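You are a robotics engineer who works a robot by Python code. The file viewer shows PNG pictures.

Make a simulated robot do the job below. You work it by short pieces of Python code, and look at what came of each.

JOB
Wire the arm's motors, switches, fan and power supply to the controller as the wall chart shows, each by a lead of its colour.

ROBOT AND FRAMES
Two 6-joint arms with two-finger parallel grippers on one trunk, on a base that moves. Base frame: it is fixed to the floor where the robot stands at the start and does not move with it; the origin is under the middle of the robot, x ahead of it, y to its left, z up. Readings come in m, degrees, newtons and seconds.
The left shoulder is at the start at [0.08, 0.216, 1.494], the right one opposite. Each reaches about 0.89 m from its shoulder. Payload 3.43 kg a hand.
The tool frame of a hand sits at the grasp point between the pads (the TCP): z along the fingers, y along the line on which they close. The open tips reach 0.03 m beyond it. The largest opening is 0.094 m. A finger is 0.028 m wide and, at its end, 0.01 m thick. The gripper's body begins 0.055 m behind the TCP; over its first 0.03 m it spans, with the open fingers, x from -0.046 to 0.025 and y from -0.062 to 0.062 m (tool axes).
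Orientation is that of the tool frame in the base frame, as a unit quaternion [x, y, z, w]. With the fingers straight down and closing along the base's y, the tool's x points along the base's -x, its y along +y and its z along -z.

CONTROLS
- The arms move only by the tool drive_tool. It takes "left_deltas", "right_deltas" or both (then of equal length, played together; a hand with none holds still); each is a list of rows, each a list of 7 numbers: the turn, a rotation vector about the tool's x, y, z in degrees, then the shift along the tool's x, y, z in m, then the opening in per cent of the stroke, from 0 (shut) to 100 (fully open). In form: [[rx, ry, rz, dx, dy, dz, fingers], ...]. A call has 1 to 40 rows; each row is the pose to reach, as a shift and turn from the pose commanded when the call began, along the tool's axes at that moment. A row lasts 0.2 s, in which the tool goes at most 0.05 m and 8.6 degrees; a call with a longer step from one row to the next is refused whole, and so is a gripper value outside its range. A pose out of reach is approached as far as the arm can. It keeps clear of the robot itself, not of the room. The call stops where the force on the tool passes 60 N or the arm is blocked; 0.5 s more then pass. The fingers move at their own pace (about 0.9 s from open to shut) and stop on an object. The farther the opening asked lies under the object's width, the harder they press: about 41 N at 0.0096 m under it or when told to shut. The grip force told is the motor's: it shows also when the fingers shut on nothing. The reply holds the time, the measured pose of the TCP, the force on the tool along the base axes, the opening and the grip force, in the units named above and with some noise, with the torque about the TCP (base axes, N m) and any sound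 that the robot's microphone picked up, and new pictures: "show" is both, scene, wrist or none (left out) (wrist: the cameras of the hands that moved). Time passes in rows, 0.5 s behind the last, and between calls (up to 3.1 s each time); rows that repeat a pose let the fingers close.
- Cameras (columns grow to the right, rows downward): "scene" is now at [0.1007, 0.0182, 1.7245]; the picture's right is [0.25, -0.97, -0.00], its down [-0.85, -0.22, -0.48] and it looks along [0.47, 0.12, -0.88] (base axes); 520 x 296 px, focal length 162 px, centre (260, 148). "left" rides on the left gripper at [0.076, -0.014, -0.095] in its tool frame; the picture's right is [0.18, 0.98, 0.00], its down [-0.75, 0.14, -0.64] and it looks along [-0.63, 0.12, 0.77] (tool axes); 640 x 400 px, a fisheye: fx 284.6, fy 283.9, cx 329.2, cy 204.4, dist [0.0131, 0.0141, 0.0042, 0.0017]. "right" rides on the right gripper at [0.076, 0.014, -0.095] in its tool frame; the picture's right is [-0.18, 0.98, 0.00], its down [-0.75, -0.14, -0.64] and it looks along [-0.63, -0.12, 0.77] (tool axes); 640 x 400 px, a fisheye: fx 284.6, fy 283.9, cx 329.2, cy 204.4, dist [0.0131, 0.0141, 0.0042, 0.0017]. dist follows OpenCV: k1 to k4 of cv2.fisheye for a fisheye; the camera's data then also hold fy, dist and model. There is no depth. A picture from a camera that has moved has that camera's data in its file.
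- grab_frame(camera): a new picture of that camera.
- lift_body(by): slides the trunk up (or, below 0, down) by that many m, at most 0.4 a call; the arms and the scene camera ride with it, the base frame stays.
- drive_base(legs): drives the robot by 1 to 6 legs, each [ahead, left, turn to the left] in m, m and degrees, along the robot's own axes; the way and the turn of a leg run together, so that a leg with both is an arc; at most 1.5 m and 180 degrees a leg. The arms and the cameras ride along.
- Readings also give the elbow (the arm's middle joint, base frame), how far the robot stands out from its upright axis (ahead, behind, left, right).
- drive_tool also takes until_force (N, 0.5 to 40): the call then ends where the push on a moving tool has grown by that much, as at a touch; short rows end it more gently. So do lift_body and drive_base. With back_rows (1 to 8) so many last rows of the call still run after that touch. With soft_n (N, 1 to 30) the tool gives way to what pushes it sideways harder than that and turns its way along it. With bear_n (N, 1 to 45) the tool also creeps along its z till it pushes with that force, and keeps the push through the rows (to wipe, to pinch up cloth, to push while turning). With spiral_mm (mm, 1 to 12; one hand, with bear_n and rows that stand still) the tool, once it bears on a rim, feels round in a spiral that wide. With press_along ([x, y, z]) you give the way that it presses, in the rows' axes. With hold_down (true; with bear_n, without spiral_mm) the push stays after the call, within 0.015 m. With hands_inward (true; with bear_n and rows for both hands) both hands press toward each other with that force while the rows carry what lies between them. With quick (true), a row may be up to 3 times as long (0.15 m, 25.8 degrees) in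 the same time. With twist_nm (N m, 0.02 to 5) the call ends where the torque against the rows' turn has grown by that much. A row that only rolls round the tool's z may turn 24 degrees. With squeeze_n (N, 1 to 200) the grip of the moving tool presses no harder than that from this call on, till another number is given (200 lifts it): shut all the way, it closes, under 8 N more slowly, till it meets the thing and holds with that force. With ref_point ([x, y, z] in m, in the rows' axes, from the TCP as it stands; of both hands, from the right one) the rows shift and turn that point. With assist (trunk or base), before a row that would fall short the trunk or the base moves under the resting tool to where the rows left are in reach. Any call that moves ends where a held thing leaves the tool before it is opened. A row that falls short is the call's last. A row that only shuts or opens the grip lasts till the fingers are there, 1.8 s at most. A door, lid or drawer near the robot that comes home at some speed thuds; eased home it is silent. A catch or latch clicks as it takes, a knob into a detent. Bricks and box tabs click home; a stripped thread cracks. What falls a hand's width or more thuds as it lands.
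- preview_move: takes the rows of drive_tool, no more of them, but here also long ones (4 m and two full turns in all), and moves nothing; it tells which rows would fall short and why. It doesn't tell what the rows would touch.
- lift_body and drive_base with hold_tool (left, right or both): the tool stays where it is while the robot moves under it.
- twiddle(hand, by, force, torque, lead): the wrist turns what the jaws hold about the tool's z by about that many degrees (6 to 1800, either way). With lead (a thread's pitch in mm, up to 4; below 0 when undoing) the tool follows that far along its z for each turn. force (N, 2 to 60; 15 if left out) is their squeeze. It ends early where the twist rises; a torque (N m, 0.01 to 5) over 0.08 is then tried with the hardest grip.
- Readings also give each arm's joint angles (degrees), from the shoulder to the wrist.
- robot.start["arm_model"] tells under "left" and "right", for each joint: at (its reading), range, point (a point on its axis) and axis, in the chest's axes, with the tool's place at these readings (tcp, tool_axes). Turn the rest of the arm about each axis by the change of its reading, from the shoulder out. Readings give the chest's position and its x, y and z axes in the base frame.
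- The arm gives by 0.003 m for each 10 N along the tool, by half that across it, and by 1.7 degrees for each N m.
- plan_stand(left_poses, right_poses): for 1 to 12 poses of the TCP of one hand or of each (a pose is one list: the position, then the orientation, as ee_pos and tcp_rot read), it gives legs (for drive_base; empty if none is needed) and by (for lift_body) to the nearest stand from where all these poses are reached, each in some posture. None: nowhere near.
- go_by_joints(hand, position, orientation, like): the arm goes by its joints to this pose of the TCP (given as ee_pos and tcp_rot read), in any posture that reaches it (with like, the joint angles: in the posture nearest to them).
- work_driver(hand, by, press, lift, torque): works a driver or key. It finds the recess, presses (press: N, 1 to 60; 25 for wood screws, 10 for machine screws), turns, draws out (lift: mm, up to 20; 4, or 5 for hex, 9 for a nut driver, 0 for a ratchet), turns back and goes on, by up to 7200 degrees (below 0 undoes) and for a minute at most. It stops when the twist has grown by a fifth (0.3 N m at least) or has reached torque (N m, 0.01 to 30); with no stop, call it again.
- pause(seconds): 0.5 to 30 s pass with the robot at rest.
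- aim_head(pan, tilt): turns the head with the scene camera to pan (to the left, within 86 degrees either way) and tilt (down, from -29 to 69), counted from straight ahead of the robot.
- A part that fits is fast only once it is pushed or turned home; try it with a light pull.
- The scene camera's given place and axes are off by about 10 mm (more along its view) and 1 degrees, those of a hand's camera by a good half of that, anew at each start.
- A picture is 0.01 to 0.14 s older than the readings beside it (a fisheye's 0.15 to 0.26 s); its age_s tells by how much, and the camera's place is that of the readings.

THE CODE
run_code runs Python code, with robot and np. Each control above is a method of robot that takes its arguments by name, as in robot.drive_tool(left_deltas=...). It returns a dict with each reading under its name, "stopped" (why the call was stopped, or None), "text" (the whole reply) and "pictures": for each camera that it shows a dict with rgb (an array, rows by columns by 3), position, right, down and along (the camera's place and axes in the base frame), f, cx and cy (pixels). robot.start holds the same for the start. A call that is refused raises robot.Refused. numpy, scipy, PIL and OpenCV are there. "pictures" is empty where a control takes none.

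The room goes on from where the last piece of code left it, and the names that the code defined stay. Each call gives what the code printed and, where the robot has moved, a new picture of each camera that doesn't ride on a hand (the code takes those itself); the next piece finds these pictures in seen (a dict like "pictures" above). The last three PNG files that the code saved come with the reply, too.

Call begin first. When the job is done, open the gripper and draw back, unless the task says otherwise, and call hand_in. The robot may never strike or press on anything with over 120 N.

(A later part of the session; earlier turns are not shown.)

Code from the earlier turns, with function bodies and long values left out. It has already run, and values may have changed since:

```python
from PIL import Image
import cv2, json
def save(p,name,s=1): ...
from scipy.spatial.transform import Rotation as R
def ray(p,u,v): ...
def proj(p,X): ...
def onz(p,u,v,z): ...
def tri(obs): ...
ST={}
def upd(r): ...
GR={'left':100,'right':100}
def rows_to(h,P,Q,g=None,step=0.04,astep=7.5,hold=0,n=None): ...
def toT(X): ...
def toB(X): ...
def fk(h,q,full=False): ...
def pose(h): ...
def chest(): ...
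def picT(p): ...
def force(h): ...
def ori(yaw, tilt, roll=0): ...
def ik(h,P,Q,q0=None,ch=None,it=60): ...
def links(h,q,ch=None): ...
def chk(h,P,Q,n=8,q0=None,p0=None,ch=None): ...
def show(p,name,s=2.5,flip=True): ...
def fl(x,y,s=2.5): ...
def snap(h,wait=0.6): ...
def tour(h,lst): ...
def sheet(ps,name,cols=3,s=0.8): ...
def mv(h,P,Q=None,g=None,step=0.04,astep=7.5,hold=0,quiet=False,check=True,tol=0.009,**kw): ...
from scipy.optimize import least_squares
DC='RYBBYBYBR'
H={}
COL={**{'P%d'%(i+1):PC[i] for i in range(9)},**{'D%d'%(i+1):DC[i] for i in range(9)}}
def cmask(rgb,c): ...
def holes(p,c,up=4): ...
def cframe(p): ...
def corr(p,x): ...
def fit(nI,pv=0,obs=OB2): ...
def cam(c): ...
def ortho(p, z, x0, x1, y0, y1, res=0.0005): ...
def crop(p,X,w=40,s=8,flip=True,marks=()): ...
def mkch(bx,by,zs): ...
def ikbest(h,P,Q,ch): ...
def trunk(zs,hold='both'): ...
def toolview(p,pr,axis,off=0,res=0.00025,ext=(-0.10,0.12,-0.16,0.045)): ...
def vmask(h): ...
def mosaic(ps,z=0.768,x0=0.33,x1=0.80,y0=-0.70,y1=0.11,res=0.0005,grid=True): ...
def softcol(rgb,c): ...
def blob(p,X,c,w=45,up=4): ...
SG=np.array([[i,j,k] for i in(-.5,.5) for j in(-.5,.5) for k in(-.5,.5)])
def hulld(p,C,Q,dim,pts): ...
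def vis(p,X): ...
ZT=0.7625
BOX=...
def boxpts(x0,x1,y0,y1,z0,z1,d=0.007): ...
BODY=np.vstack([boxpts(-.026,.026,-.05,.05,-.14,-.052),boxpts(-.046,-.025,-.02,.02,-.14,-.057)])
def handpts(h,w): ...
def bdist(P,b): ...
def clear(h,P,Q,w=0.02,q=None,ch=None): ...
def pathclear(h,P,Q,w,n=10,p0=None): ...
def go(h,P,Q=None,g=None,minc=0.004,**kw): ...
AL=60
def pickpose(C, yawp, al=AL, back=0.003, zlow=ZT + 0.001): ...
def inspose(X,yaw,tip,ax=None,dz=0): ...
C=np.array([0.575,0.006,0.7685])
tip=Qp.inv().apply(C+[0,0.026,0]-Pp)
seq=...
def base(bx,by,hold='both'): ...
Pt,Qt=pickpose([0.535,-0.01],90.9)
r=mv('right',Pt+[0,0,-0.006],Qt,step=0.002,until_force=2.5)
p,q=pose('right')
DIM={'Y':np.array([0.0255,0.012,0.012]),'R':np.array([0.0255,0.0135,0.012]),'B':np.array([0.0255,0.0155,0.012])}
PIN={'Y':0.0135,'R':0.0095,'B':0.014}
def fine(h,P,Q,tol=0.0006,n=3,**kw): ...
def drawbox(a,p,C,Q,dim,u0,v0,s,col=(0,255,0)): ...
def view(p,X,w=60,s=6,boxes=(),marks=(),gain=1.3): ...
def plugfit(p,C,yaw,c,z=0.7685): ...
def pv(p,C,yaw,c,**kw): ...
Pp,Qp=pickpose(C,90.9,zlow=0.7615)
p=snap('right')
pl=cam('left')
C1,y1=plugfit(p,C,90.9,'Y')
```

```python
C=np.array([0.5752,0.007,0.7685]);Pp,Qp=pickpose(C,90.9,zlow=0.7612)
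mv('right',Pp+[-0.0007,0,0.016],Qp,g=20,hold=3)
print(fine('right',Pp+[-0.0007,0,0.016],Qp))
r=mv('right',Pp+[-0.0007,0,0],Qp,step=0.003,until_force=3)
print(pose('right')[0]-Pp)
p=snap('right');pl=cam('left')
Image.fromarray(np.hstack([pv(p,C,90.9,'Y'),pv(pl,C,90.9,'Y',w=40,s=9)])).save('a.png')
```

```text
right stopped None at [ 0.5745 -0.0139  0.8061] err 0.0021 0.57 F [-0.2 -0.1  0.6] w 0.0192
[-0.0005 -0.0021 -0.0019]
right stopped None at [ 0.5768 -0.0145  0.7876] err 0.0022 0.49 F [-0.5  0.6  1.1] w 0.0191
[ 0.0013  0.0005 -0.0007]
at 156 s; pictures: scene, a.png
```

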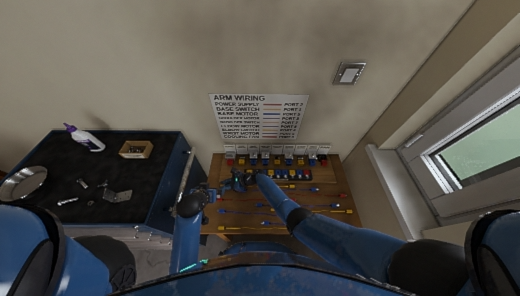

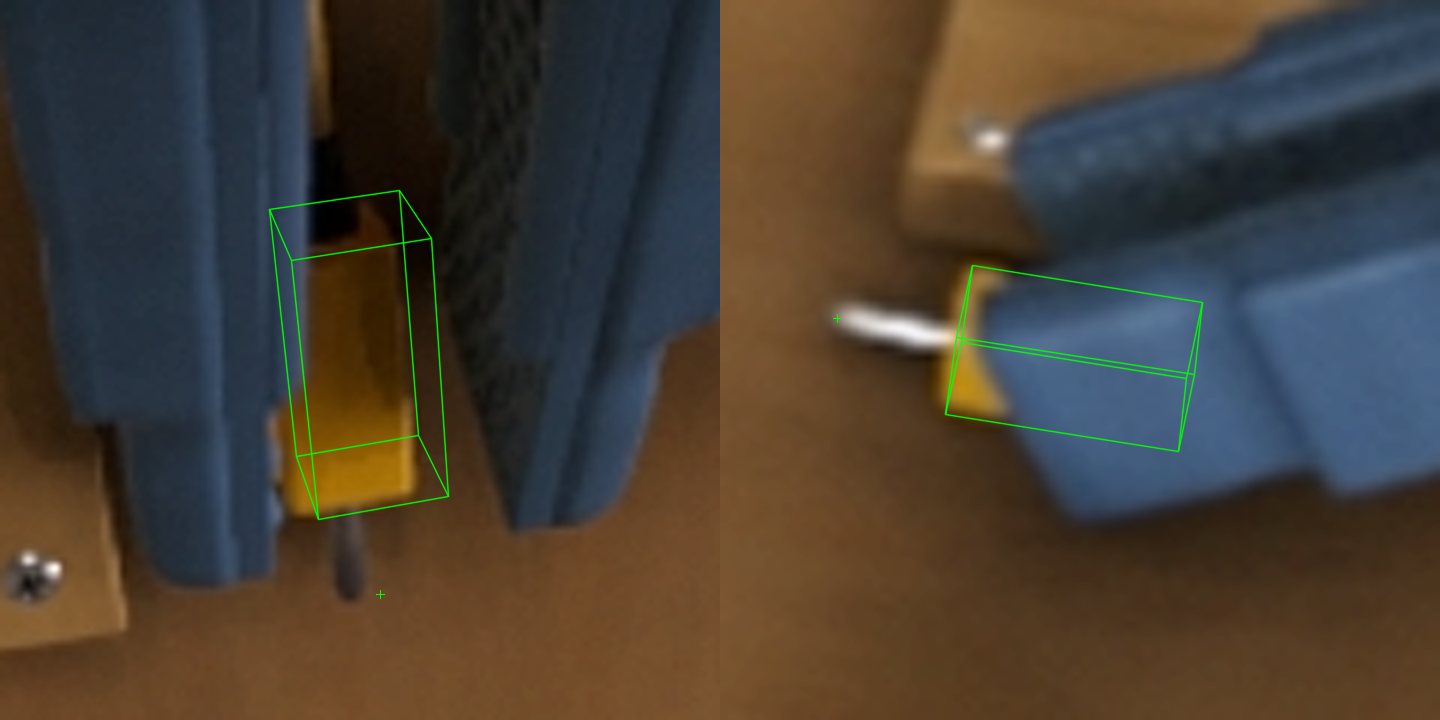

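```python
def rel(h,d=(0,0,0),rv=(0,0,0),g=None,n=1,hold=0,about=None,quiet=False,**kw):
    # shift d and turn rv (deg) in table axes, relative to the commanded pose
    p,q=pose(h)
    if g is not None: GR[h]=g
    dt=q.inv().apply(d);rt=q.inv().apply(rv)
    rows=[list(map(float,list(rt*i/n)+list(dt*i/n)+[GR[h]])) for i in range(1,n+1)];rows+=[rows[-1]]*hold
    if about is not None: kw['ref_point']=list(map(float,about))
    r=upd(robot.drive_tool(**{h+'_deltas':rows},**kw))
    if not quiet or r['stopped']: print(h,'moved',(pose(h)[0]-p)*1000,'F',force(h).round(1),'w',ST[h+'_gripper_width'],ST[h+'_gripper_force'],r['stopped'])
    for ln in r['text'].split('\n'):
        if any(w in ln.lower() for w in('sound','heard','click','thud','microphone')): print('   ',ln)
    return r
rel('right',g=0,hold=3)
Pg,Qg=pose('right');pg=snap('right')
rel('right',[0,0,0.03],n=4)
for d in([0,0,0],[0.002,0,0],[0,0,0],[-0.002,0,0],[0,0,0],[0,0.002,0],[0,-0.002,0],[0,0,0.001],[0,0,-0.001],[0,0,0.02],[0,0,0]):
    print(d,end=' ');rel('right',d,hold=1)
p=snap('right');pl=cam('left')
Image.fromarray(np.hstack([pv(pg,C,90.9,'Y'),view(p,pose('right')[0]+[0,0.02,-0.02])])).save('a.png');show(pl,'b.png')
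```

```text
right moved [ 0.4226  0.037  -0.1   ] F [1.3 0.1 1.2] w 0.0109 40.8 None
right moved [-1.4212  0.0176 29.6   ] F [ 0.2 -0.3 -0.5] w 0.0109 40.7 None
[0, 0, 0] right moved [-0.2694 -0.1655  0.5   ] F [-0.9  0.1  1.1] w 0.0109 41.0 None
[0.002, 0, 0] right moved [ 3.0625  0.6938 -0.3   ] F [ 0.  -0.1 -1.1] w 0.0109 40.9 None
[0, 0, 0] right moved [0. 0. 0.] F [-0.2  0.1 -0.8] w 0.0109 40.6 None
[-0.002, 0, 0] right moved [-3.5714  0.2554 -0.7   ] F [-0.3 -0.3  0.3] w 0.0107 40.6 None
[0, 0, 0] right moved [0.2694 0.1655 0.2   ] F [0.1 0.  0. ] w 0.0107 41.1 None
[0, 0.002, 0] right moved [0.2158 3.213  1.5   ] F [-0.1  0.5 -0.3] w 0.0107 40.9 None
[0, -0.002, 0] right moved [ 0.2289 -4.2388 -0.7   ] F [0.2 0.2 0.5] w 0.0107 41.4 None
[0, 0, 0.001] right moved [-0.1559 -0.6525  1.8   ] F [ 0.7  0.5 -0.2] w 0.0107 41.2 None
[0, 0, -0.001] right moved [ 0.6058  1.1887 -0.6   ] F [0.6 0.8 0.2] w 0.0107 40.6 None
[0, 0, 0.02] right moved [-1.8438 -0.0194 19.7   ] F [ 1.3  0.3 -0.3] w 0.0107 41.2 None
[0, 0, 0] right moved [ 0.346   0.1013 -0.1   ] F [-0.7  1.1 -0.2] w 0.0107 41.1 None
at 166 s; pictures: scene, a.png, b.png
```

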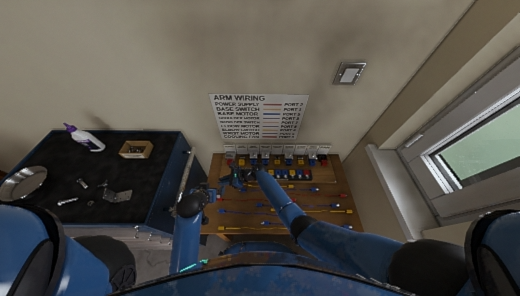

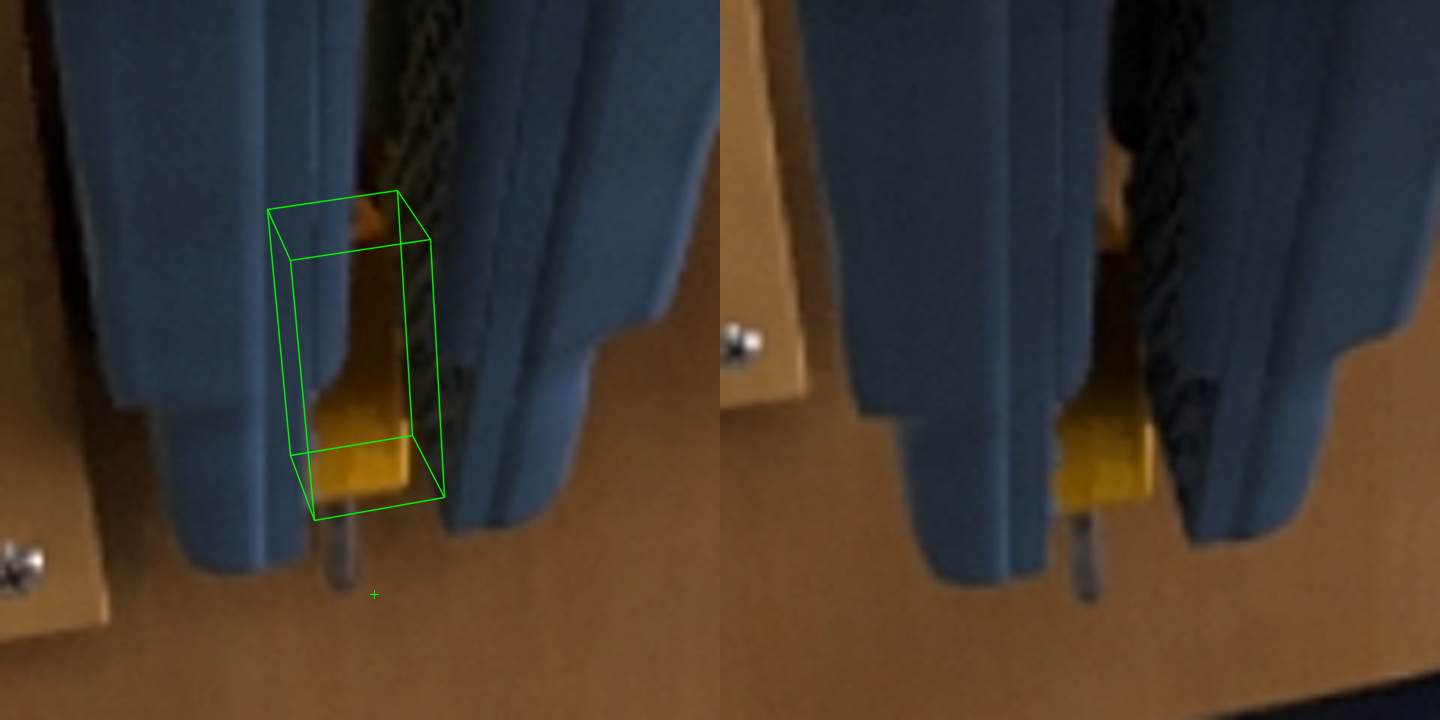

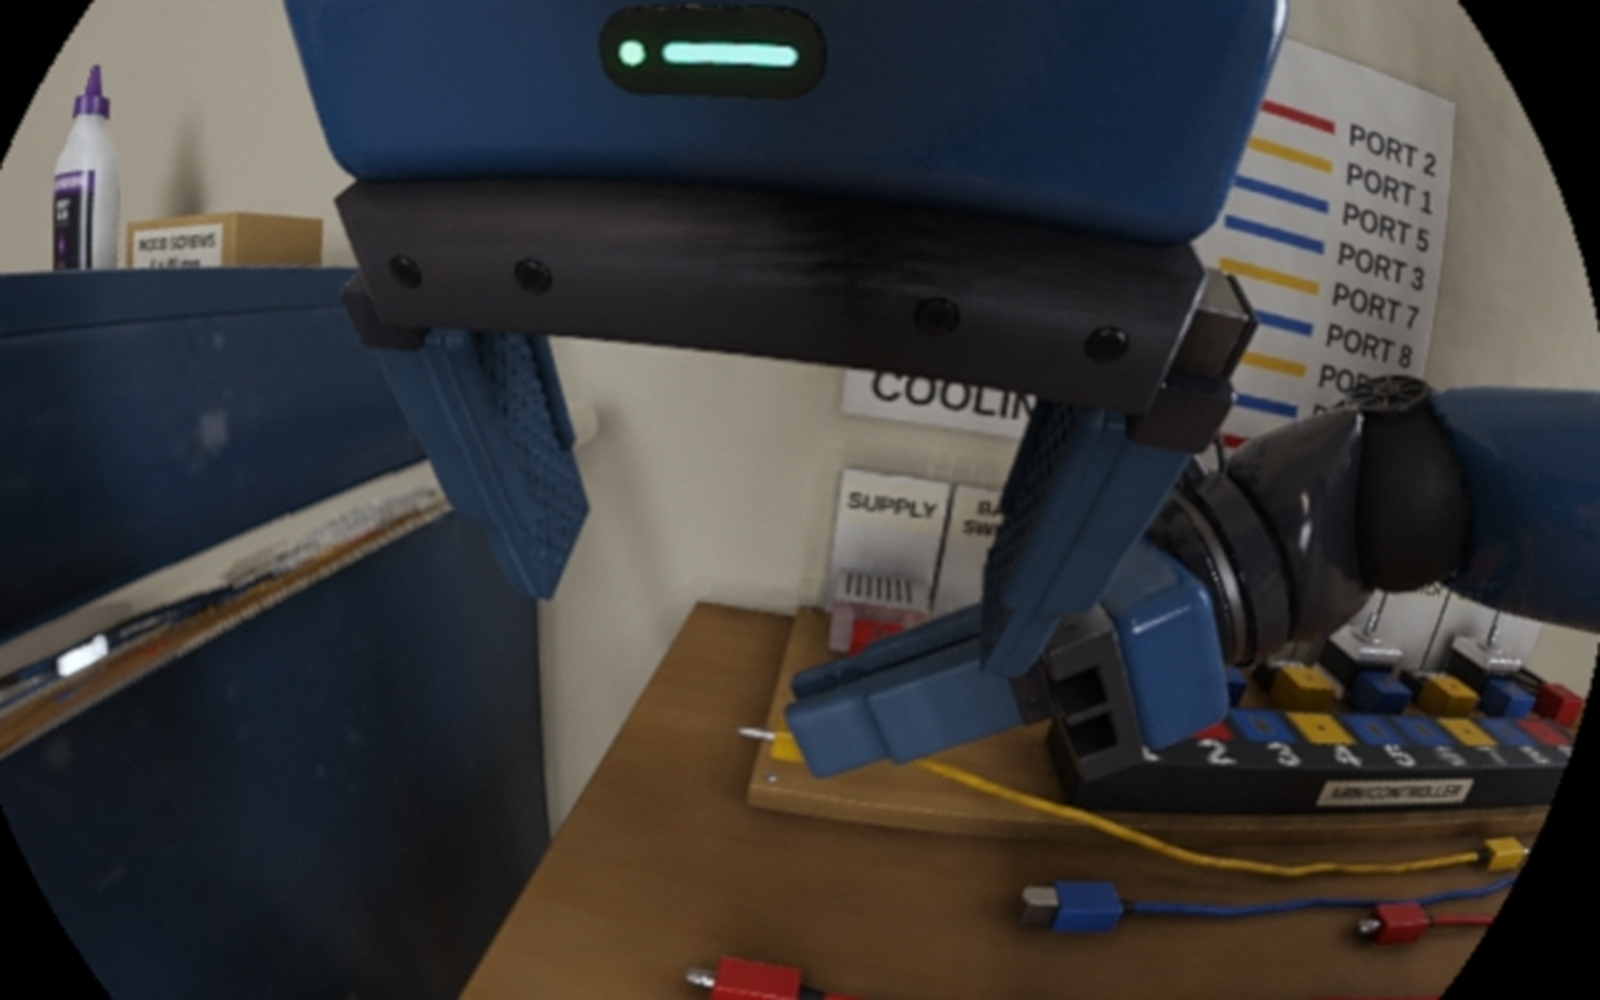

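```python
def uncrop(p,X,x,y,w=60,s=6):
    u,v=proj(p,X)[0];u0=int(round(u))-w;v0=int(round(v))-w
    return u0+(2*w*s-x)/s-.5,v0+(2*w*s-y)/s-.5
u,v=uncrop(pg,C,343,590)
o,d=ray(pg,u,v);ot=Qg.inv().apply(o-pg['tcp']);dt=Qg.inv().apply(d)
up=Qg.inv().apply([0,0,1.0]);print('up',up)
hax=up@np.array([-0.014,0,0.03])+0.0078
tip=ot+dt*(hax-up@ot)/(up@dt);print(u,v,tip,'cam',ot,'y=0 sol',ot-dt*ot[1]/dt[1])
ax=np.cross([0,1,0],up)*-1;ax/=np.linalg.norm(ax);print(ax)
go('left',[0.46,0.06,0.96],ori(-20,35))
P1_,Q1_=inspose([0.60,-0.10,0.85],0,tip,ax)
go('right',P1_,Q1_,astep=6)
P2_,Q2_=inspose(H['D2'],0,tip,ax,dz=0.03)
go('right',P2_,Q2_,step=0.025)
p=snap('right');pl=cam('left');show(p,'a.png');show(pl,'b.png')
```

```text
up [ 0.8655 -0.0068 -0.5009]
319.3333333333333 135.16666666666666 [0.0067 0.0015 0.0502] cam [ 0.076   0.0213 -0.0994] y=0 sol [0.0016 0.     0.0611]
[ 0.501  -0.      0.8655]
left stopped None at [0.4753 0.0448 0.9476] err 0.0249 8.67 F [-0.3 -0.7  0.5] w 0.0941
clock: 166.6
left_ee_pos: [0.3353, 0.3398, 0.9476]
left_tcp_rot: [-0.236, 0.924, 0.075, 0.292]
left_wrist_force: [0.2, -0.7, 0.5]
left_torque: [0.02, 0.04, 0.01]
left_gripper_width: 0.0941
left_gripper_force: 0.1
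left_joint angles: [17.8, -29.0, 0.0, 139.5, 16.6, -79.5, -27.8]
left_elbow: [0.0698, 0.0186, 1.0389]
left hand out of reach, approached as far as the arm can: row 2 (row 2: the arm would meet the robot's body; short by 0.006 m and 2.0 degrees)
right_ee_pos: [0.4495, 0.359, 0.8384]
right_tcp_rot: [0.361, 0.788, 0.204, -0.456]
right_wrist_force: [-1.0, 0.4, 0.4]
right_torque: [-0.01, 0.0, 0.0]
right_gripper_width: 0.0107
right_gripper_force: 40.5
right_joint angles: [-30.6, 15.9, 0.0, 63.7, 61.1, -59.5, 96.2]
right_elbow: [0.4648, -0.0628, 1.033]
left joints allow a turn about the tool's z of: [140.0, -200.0]
trunk travel left (down, up): [-0.705, 0.135]
robot x, y, heading: [0.2243, -0.079, 40.2]
stands out: [0.506, 0.41, 0.319, 0.345]
chest position: [0.2211, -0.0764, 1.3739]
chest axes: [[0.7643, 0.6448, -0.0004], [-0.6448, 0.7643, -0.0001], [0.0002, 0.0003, 1.0]]
head pan, tilt: [0.0, 54.9]
Traceback (most recent call last):
  File "code29", line 11, in <module>
    go('left',[0.46,0.06,0.96],ori(-20,35))
    ~~^^^^^^^^^^^^^^^^^^^^^^^^^^^^^^^^^^^^^
  File "code24", line 43, in go
    return mv(h,P,Q,g,**kw)
  File "code12", line 19, in mv
    print(r['text']); raise RuntimeError('move fell short')
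                      ^^^^^^^^^^^^^^^^^^^^^^^^^^^^^^^^^^^^^
RuntimeError: move fell short
at 167 s; pictures: scene
```

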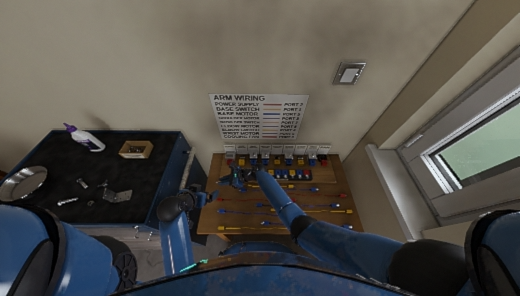

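```python
P1_,Q1_=inspose([0.60,-0.11,0.85],0,tip,ax)
go('right',P1_,Q1_,astep=6)
P2_,Q2_=inspose(H['D2'],0,tip,ax,dz=0.03)
go('right',P2_,Q2_,step=0.025)
p=snap('right');pl=cam('left');show(p,'a.png');show(pl,'b.png')
```

```text
right stopped None at [ 0.5806 -0.1124  0.8954] err 0.0017 0.38 F [ 0.7 -0.3 -0.5] w 0.0107
right stopped None at [ 0.6993 -0.0892  0.8732] err 0.0019 0.17 F [ 0.2  0.7 -0.5] w 0.0107
at 173 s; pictures: scene, a.png, b.png
```

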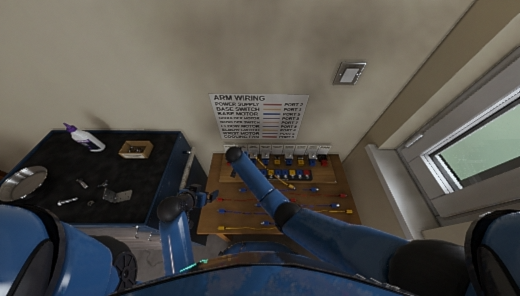

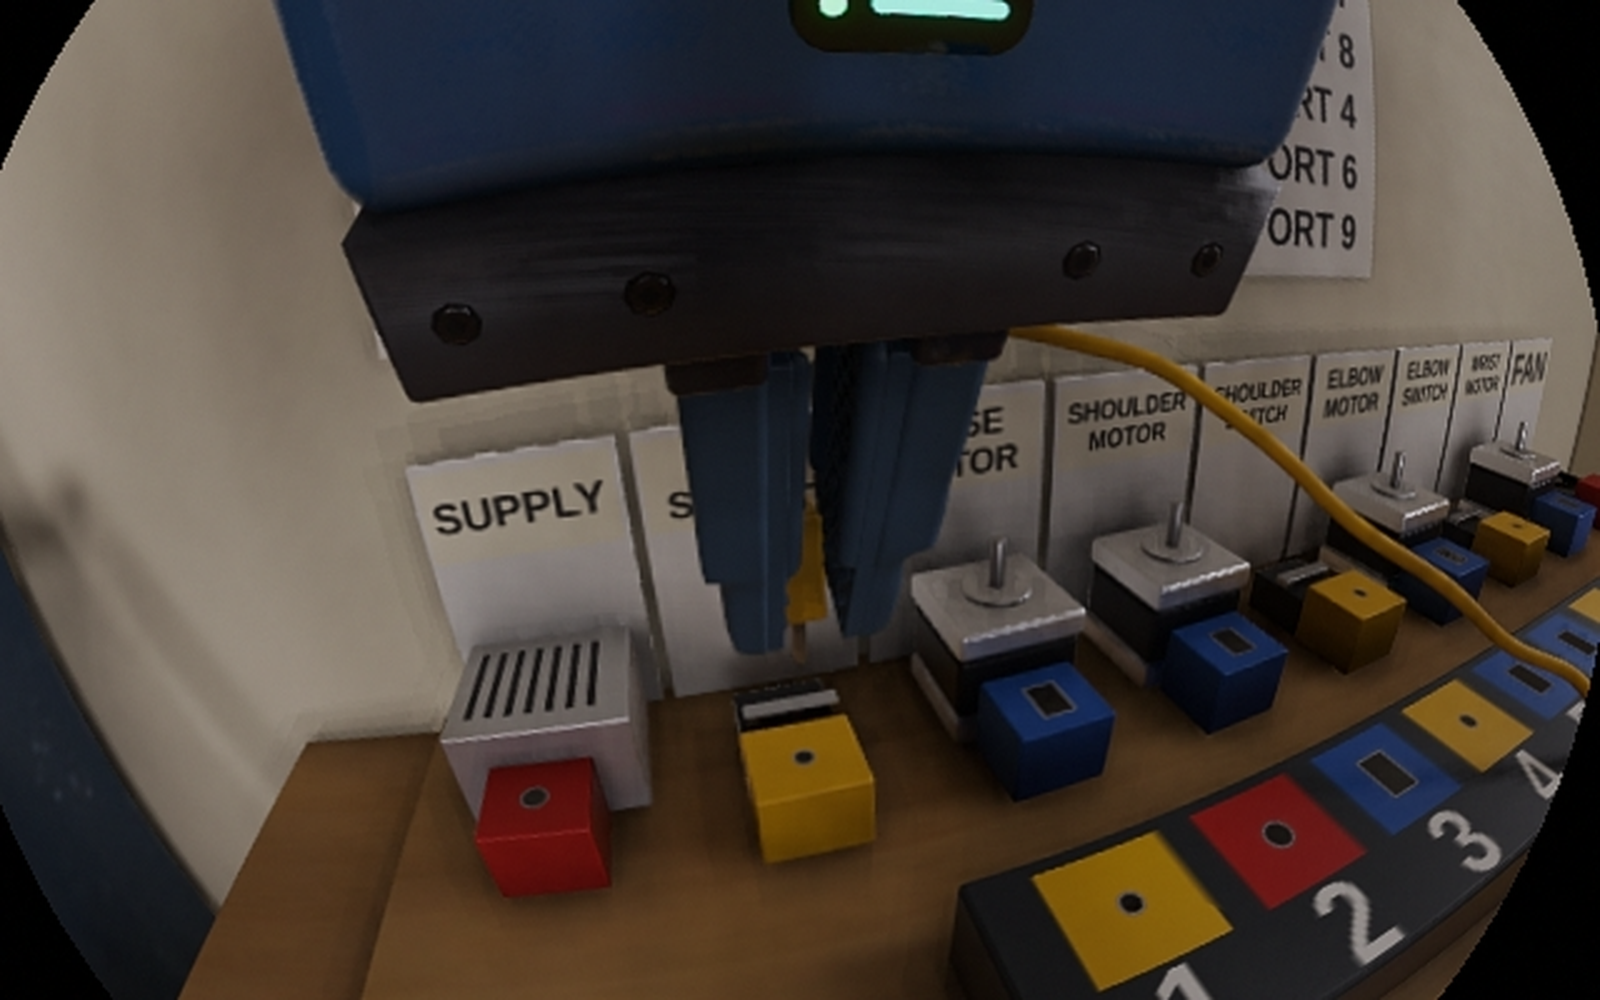

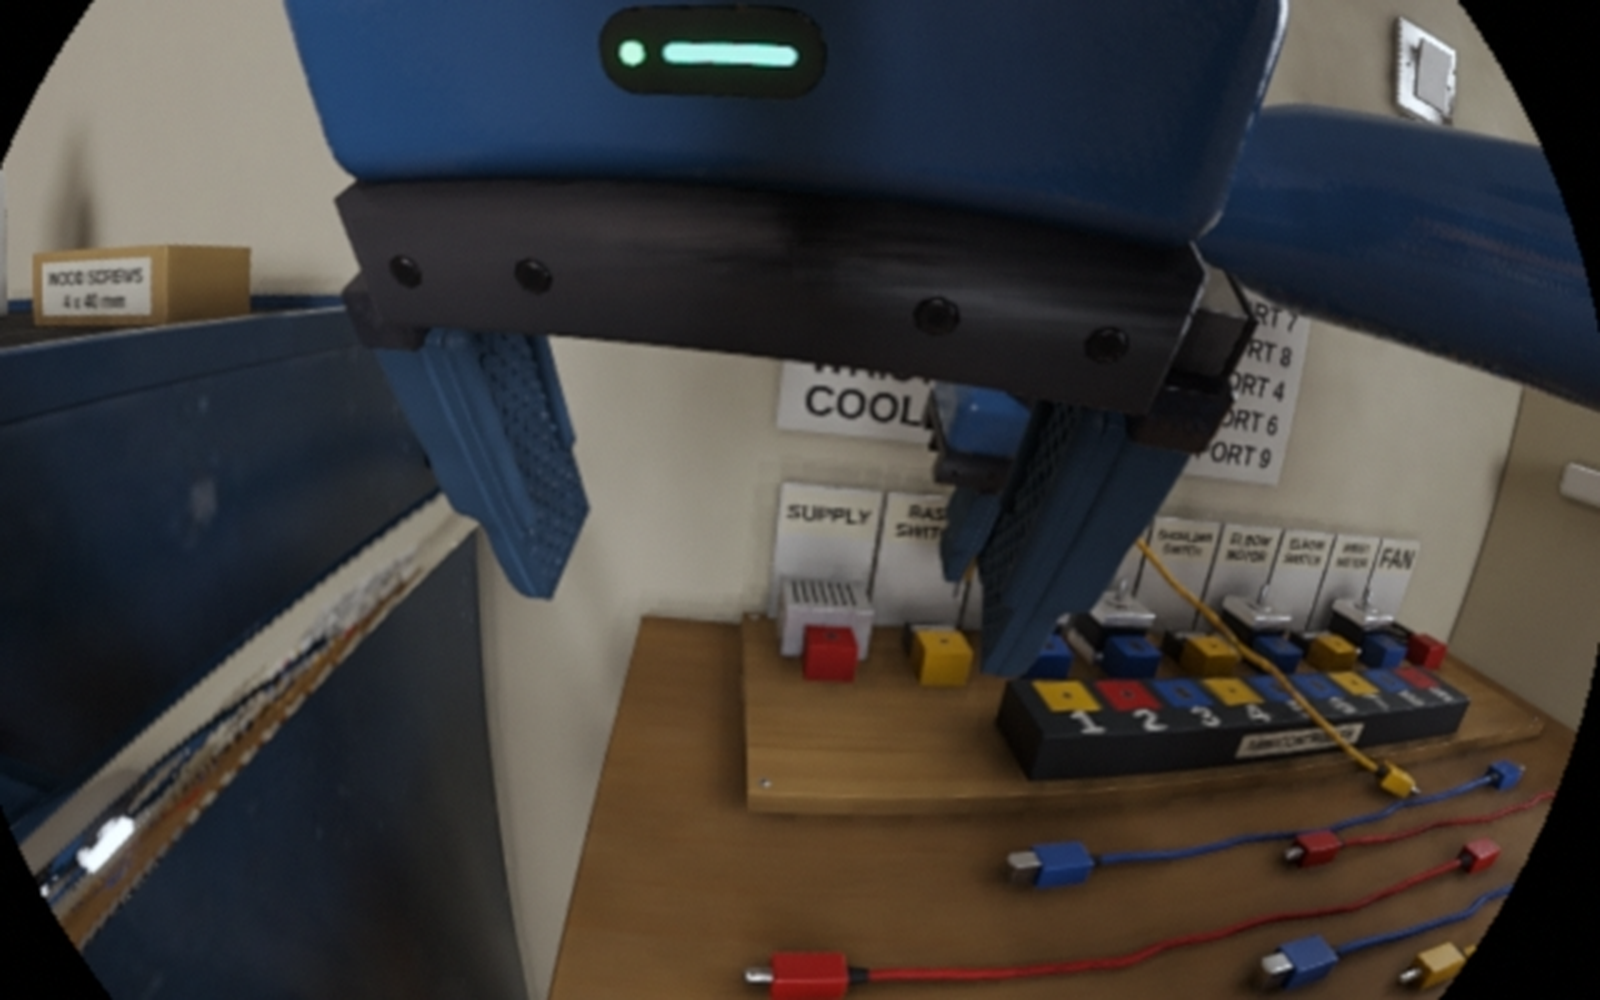

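```python
USED=set()
def locate(p,extra=(),verbose=True,skip=()):
    obs=list(extra)
    for c in 'YRB':
        hs=holes(p,c)
        if not hs: continue
        for k in H:
            if COL[k]!=c or k in USED or k in skip: continue
            uv=proj(p,H[k])[0];dist=np.linalg.norm(H[k]-p['position'])
            d=[np.hypot(a-uv[0],b-uv[1]) for a,b,_ in hs];j=np.argmin(d)
            if d[j]<0.006/dist*285 and dist<0.33: obs.append((k,hs[j][0],hs[j][1]))
    if not obs: print('no holes');return p
    def res(x):
        q=corr(p,x)
        return np.r_[np.concatenate([(proj(q,H[k])[0]-[u,v])/0.25 for k,u,v in obs]),x[:3]/0.0015,x[3:]/0.004]
    t=least_squares(res,np.zeros(6),loss='soft_l1',f_scale=2,x_scale=1e-3)
    if verbose: print('locate',[o[0] for o in obs],'shift',(p['rot'].apply(t.x[:3])*1000).round(1),'rot',np.degrees(t.x[3:]).round(2),'res',(np.abs(t.fun[:-6]).max()*.25).round(2))
    return corr(p,t.x)
def camT(h):
    # the camera in its tool frame, as a picture dict
    return CT[h]
CT={}
for h in('left','right'):
    p=cam(h);Qi=p['rot'].inv();q=dict(p);q['position']=Qi.apply(p['position']-p['tcp'])
    for k in('right','down','along'): q[k]=Qi.apply(p[k])
    del q['rgb'];CT[h]=q
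def tool2world(p,Xt):
    c=CT[p['hand']];return p['position']+cframe(p)@(cframe(c).T@(np.array(Xt)-c['position']))
def dir2world(p,d): return cframe(p)@(cframe(CT[p['hand']]).T@np.array(d))
def look(h,k,tip,name=None,**kw):
    p=locate(snap(h,0.5),**kw);T=tool2world(p,tip);e=T-H[k]
    print('tip - hole (mm)',(e*1000).round(1))
    im=view(p,H[k]+[0,0,0.008],w=45,s=8,marks=[T,H[k],np.r_[T[:2],H[k][2]]],gain=1.5)
    if name: Image.fromarray(im).save(name)
    return p,e,im
p,e,im0=look('right','D2',tip)
rel('right',-e+[0,0,0.006],n=4,hold=1)
p,e,im1=look('right','D2',tip)
Image.fromarray(np.hstack([im0,im1])).save('a.png')
```

```text
locate ['P1', 'D2', 'P4', 'D5', 'D1', 'P2', 'P3', 'D3', 'D4'] shift [-2.1 -0.9 -0.3] rot [-0.03 -0.    0.02] res 0.23
tip - hole (mm) [-1.7 -0.3 30.7]
right moved [  4.0706  -0.2827 -26.9   ] F [ 0.3 -0.1  0. ] w 0.0107 40.6 None
locate ['P1', 'D2', 'P4', 'D5', 'D1', 'P2', 'P3', 'D3', 'D4'] shift [-0.9 -0.7  0.5] rot [-0.05  0.02 -0.  ] res 0.17
tip - hole (mm) [ 1.  -0.4  5.6]
at 175 s; pictures: scene, a.png
```

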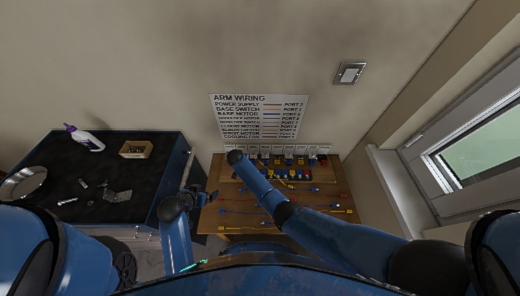

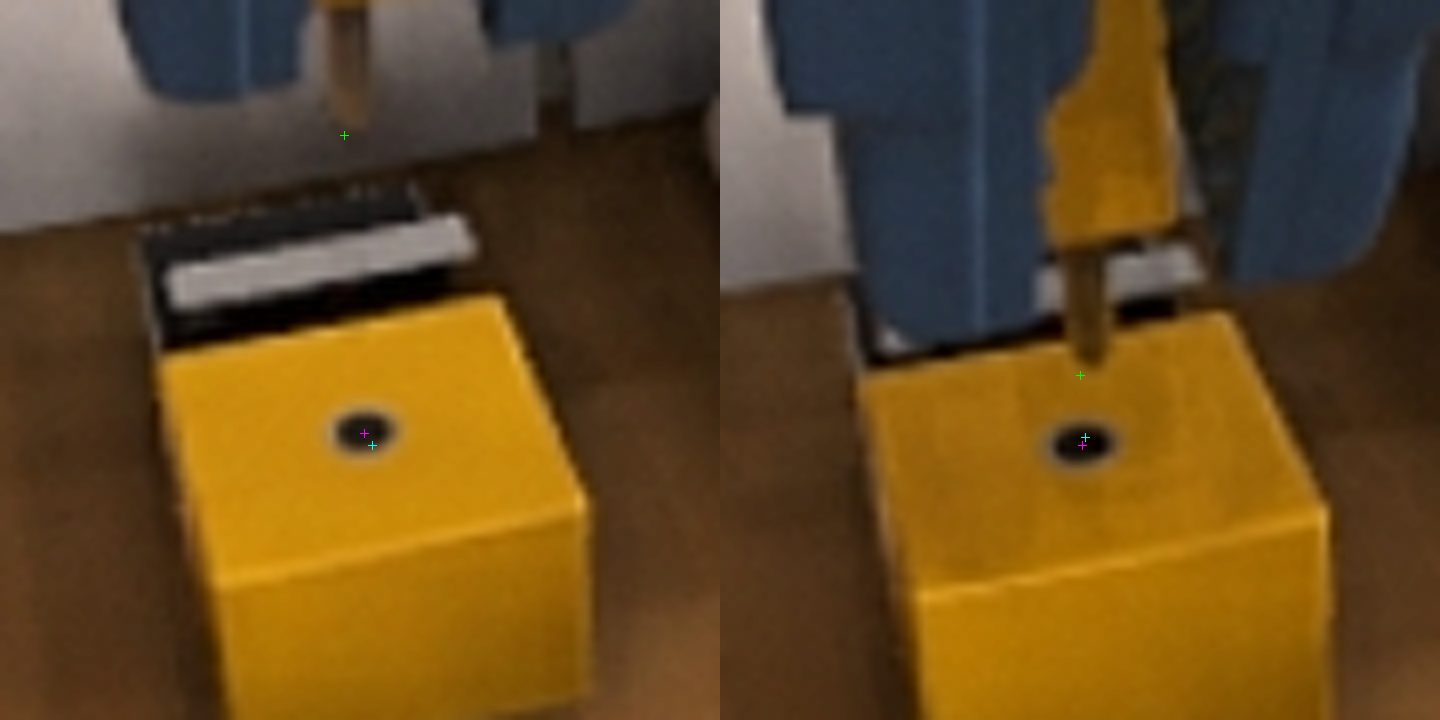

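```python
def tip_from(h,u,v,up,hax):
    o,d=ray(CT[h],u,v);return o+d*(hax-up@o)/(up@d)
u,v=uncrop(p,H['D2']+[0,0,0.008],1092-720,368,45,8)
tip=tip_from('right',u,v,up,hax);print(tip)
e=tool2world(p,tip)-H['D2'];print(e*1000)
rel('right',[-e[0]*0.8,-e[1]*0.8,-0.002],n=2,hold=1)
p,e,im0=look('right','D2',tip)
r=rel('right',[0,0,-0.012],n=8,until_force=5)
p,e,im1=look('right','D2',tip,skip=['D2'])
Image.fromarray(np.hstack([im0,im1])).save('a.png')
```

```text
[0.0065 0.0006 0.0498]
[ 0.9991 -1.3262  6.0636]
right moved [-3.7563  2.3686 -0.5   ] F [ 0.   0.4 -0.1] w 0.0107 40.8 None
locate ['P1', 'P4', 'D5', 'D1', 'P2', 'P3', 'D3', 'D4'] shift [-0.8 -1.5 -0.1] rot [-0.01  0.03  0.02] res 0.3
tip - hole (mm) [-0.4  0.3  4.4]
right moved [ 0.9316 -0.9122 -2.    ] F [0.  0.  0.6] w 0.0107 40.6 stopped in row 5 (right hand): the force on the tool changed by as much as was asked; the commanded pose now lies on the row's line, as far along as the tool got
locate ['P1', 'P4', 'D5', 'D1', 'P2', 'P3', 'D3', 'D4'] shift [-0.8 -0.4  1.2] rot [-0.12  0.14  0.05] res 0.34
tip - hole (mm) [-0.3 -0.2  2.2]
at 179 s; pictures: scene, a.png
```

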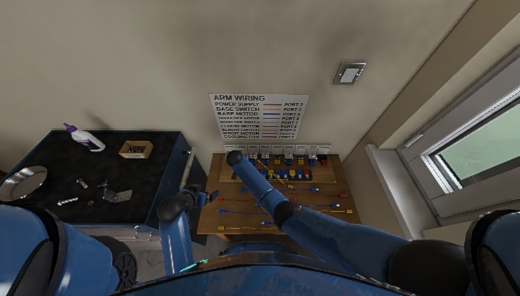

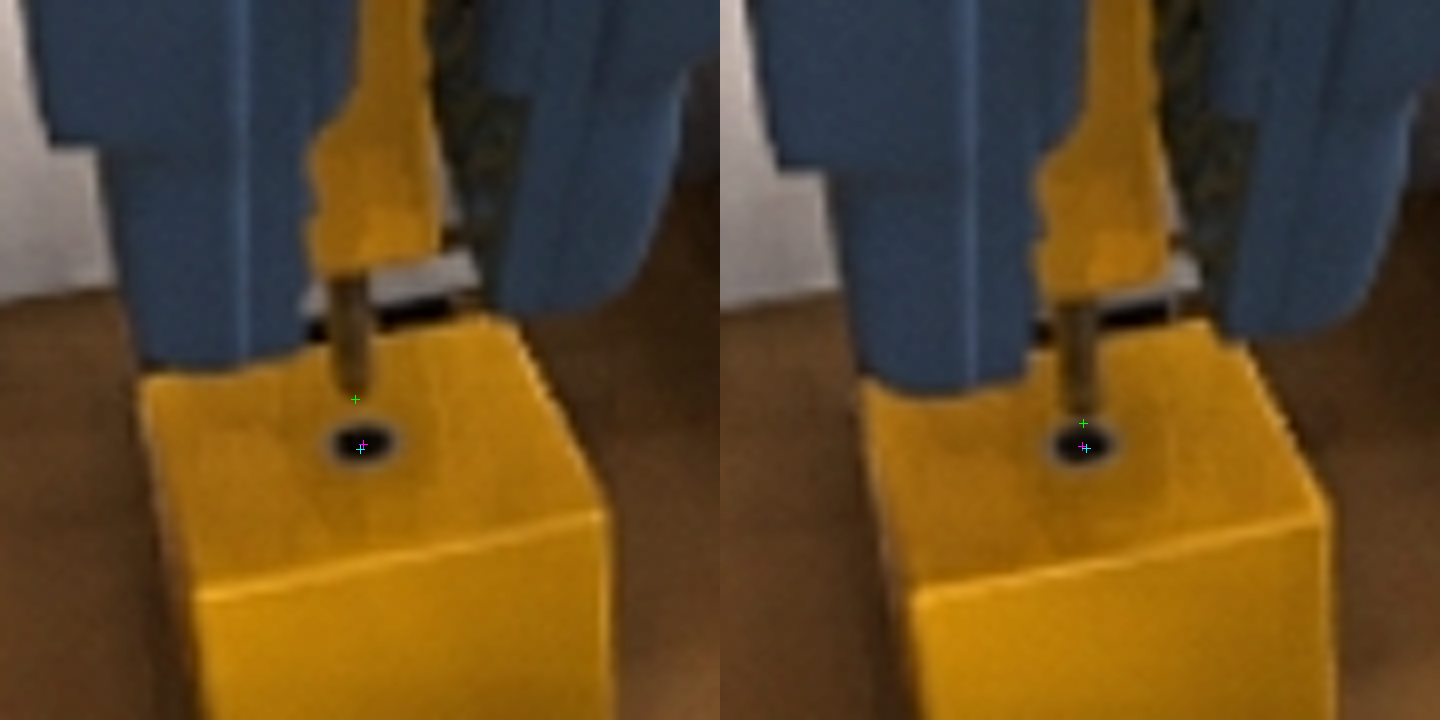

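```python
def tip_on_plane(p,tip,z):
    c=CT[p['hand']]['position'];T=tool2world(p,tip);t=(z-p['position'][2])/(T[2]-p['position'][2])
    return c+(tip-c)*t
tip=tip_on_plane(p,tip,H['D2'][2]+0.0005);print(tip,'h above corner',up@(tip-[-0.014,0,0.03]))
e=tool2world(p,tip)-H['D2'];print(e*1000)
rel('right',[0,0,0.002])
rel('right',[-e[0]*0.9,-e[1]*0.8,0],n=2,hold=1)
p,e,im0=look('right','D2',tip)
r=rel('right',[0,0,-0.012],n=8,until_force=5)
p,e,im1=look('right','D2',tip,skip=['D2'])
Image.fromarray(np.hstack([im0,im1])).save('a.png')
```

```text
[0.0052 0.0002 0.0525] h above corner 0.005371569516062522
[ 2.111  -0.5543  0.5   ]
right moved [0.2201 0.7291 0.3   ] F [-0.1 -0.2 -0.7] w 0.0107 40.9 None
right moved [-1.7989  1.9011  1.6   ] F [-0.2 -0.7 -0.3] w 0.0107 40.7 None
locate ['P1', 'P4', 'D5', 'D1', 'P2', 'P3', 'D3', 'D4'] shift [-1.5 -0.8  0.5] rot [-0.12  0.02 -0.02] res 0.22
tip - hole (mm) [0.5 0.6 1.8]
right moved [-2.9092 -0.8224 -4.7   ] F [-2.1 -0.  -0.4] w 0.0107 40.8 stopped in row 5 (right hand): the force on the tool changed by as much as was asked; the commanded pose now lies on the row's line, as far along as the tool got
locate ['P1', 'P4', 'D5', 'D1', 'P2', 'P3', 'D3', 'D4'] shift [-1.5 -0.4 -0.4] rot [ 0.01  0.07 -0.  ] res 0.27
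tip - hole (mm) [-1.4  0.4 -1.4]
at 182 s; pictures: scene, a.png
```

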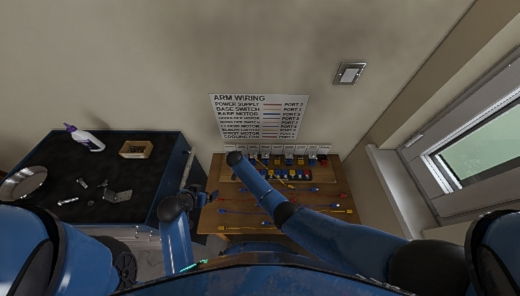

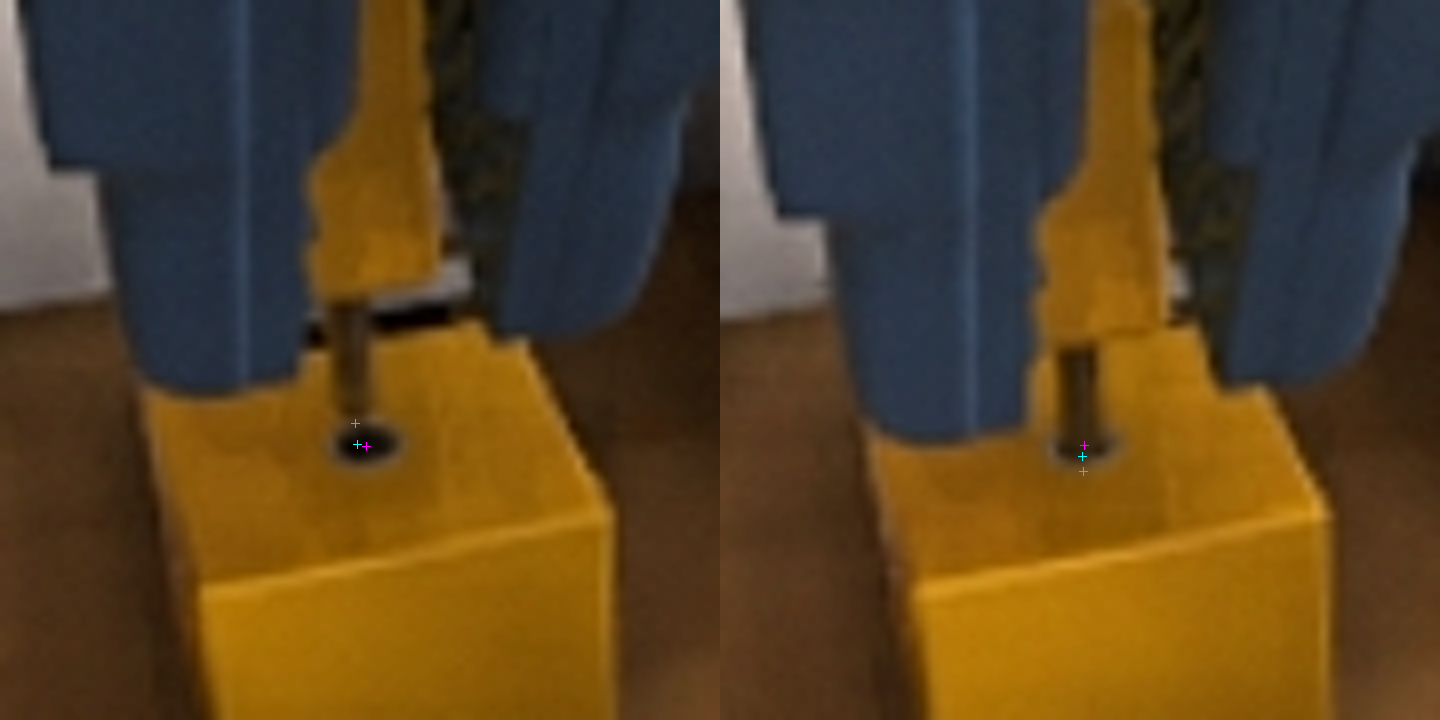

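```python
def press(h,N=12,spiral=None,rows=6,**kw):
    p,q=pose(h);d=q.inv().apply([0,0,-1.0])
    if spiral: kw['spiral_mm']=spiral
    r=upd(robot.drive_tool(**{h+'_deltas':[[0,0,0,0,0,0,GR[h]]]*rows},bear_n=N,press_along=list(map(float,d)),**kw))
    print('press moved',((pose(h)[0]-p)*1000).round(1),'F',force(h).round(1),'w',ST[h+'_gripper_width'],r['stopped'])
    print([ln for ln in r['text'].split('\n') if not ln.startswith(('left','right_','trunk','robot x','stands','chest','head','right joints','clock'))])
    return r
r=press('right',12,spiral=2)
p,e,im0=look('right','D2',tip,skip=['D2'],name='a.png')
print(force('right'))
```

```text
press moved [  0.8  -0.5 -11.3] F [-2.1 -0.6 -0.5] w 0.0107 stopped in row 6 (right hand): it sank and bears again, or is held from two sides; the commanded pose is now the measured one
['the right tool went since the first touch: [-0.001, -0.0001, -0.0057]', 'heard: snap', 'stopped in row 6 (right hand): it sank and bears again, or is held from two sides; the commanded pose is now the measured one']
locate ['P1', 'P4', 'D5', 'D1', 'P2', 'P3', 'D3', 'D4'] shift [-1.2 -1.2  0.5] rot [ 0.02 -0.08 -0.02] res 1.21
tip - hole (mm) [ -1.3   0.5 -12.8]
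[-2.9585 -0.2588 -1.2   ]
at 193 s; pictures: scene, a.png
```

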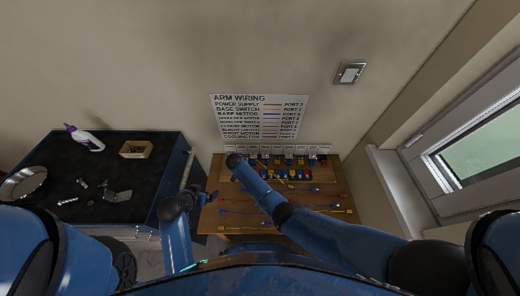

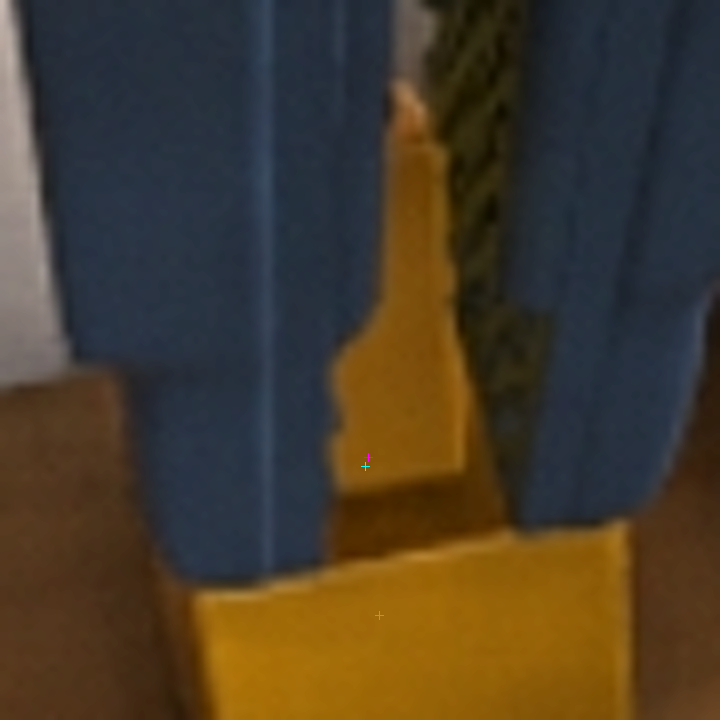

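```python
def mv(h,P,Q=None,g=None,step=0.04,astep=7.5,hold=0,quiet=False,check=True,tol=0.009,**kw):
    if Q is None: Q=pose(h)[1]
    P=np.array(P,float)
    if check:
        qq,e,m=chk(h,P,Q)
        if e>0.002 or m<0.5: raise RuntimeError(f'{h} unreachable {qq.round(0)} e={e:.4f} margin={m:.1f}')
    if g is not None: GR[h]=g
    rows=rows_to(h,P,Q,g,step,astep,hold)
    r=upd(robot.drive_tool(**{h+'_deltas':rows},**kw))
    p,q=pose(h)
    e=np.linalg.norm(p-P);ea=np.degrees((q.inv()*Q).magnitude())
    bad=r['stopped'] or e>tol or ea>2.5
    if bad or not quiet:
        print(h,'at',p,'err',round(e,4),round(ea,2),'F',force(h).round(1),'w',ST[h+'_gripper_width'],(r['stopped'] or '')[:70])
    if bad and not any(k in kw for k in('until_force','bear_n','soft_n')):
        print([l for l in r['text'].split('\n') if 'reach' in l or 'stopped' in l]); raise RuntimeError('move fell short')
    return r
def upd(r):
    for k,v in r.items():
        if k not in('pictures','text'): ST[k]=v
    for ln in r['text'].split('\n'):
        if ln.startswith('heard'): print('   >>',ln)
    return r
def rel(h,d=(0,0,0),rv=(0,0,0),g=None,n=1,hold=0,about=None,quiet=False,**kw):
    p,q=pose(h)
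    if g is not None: GR[h]=g
    dt=q.inv().apply(d);rt=q.inv().apply(rv)
    rows=[list(map(float,list(rt*i/n)+list(dt*i/n)+[GR[h]])) for i in range(1,n+1)];rows+=[rows[-1]]*hold
    if about is not None: kw['ref_point']=list(map(float,about))
    r=upd(robot.drive_tool(**{h+'_deltas':rows},**kw))
    if not quiet or r['stopped']: print(h,'moved',((pose(h)[0]-p)*1000).round(1),'F',force(h).round(1),'w',ST[h+'_gripper_width'],(r['stopped'] or '')[:70])
    return r
rel('right',[0,0,0.0006],hold=3)
rel('right',[0,0,0.0006],hold=3)
p,e,im0=look('right','D2',tip,skip=['D2'])
rel('right',[0,0,-0.004],n=4,until_force=8)
p,e,im0=look('right','D2',tip,skip=['D2'])
rel('right',g=24,hold=3)
USED.add('D2')
pq=pose('right')[1]
rel('right',pq.apply([0.02,0,-0.04]),n=4)
show(snap('right'),'a.png')
go('right',[0.58,-0.20,0.92],ori(0,10),g=100)
p=snap('right');show(p,'b.png');show(cam('left'),'c.png')
```

```text
right moved [0. 0. 0.] F [-2.8  1.  -1.4] w 0.0107 
right moved [ 0.1 -0.1  0. ] F [-1.6  0.  -4.9] w 0.0107 
locate ['P1', 'P4', 'D5', 'D1', 'P2', 'P3', 'D3', 'D4'] shift [-1.4 -1.2  0.5] rot [-0.05 -0.03 -0.03] res 0.23
tip - hole (mm) [ -1.3   0.5 -12.7]
right moved [-0.2  0.2 -0.1] F [-4.7 -2.5  3.4] w 0.0107 
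locate ['P1', 'P4', 'D5', 'D1', 'P2', 'P3', 'D3', 'D4'] shift [-1.8 -1.  -0. ] rot [-0.01  0.03  0.03] res 0.39
tip - hole (mm) [ -1.2   0.5 -12.8]
right moved [ 0.6  0.2 -0.2] F [0.3 0.4 0.6] w 0.0225 
right moved [-39.5   1.3  22.5] F [0.1 0.3 0.2] w 0.0225 
right at [ 0.5809 -0.1995  0.9187] err 0.0017 0.51 F [ 0.1  0.2 -0.4] w 0.0942
at 203 s; pictures: scene, a.png, b.png, c.png
```

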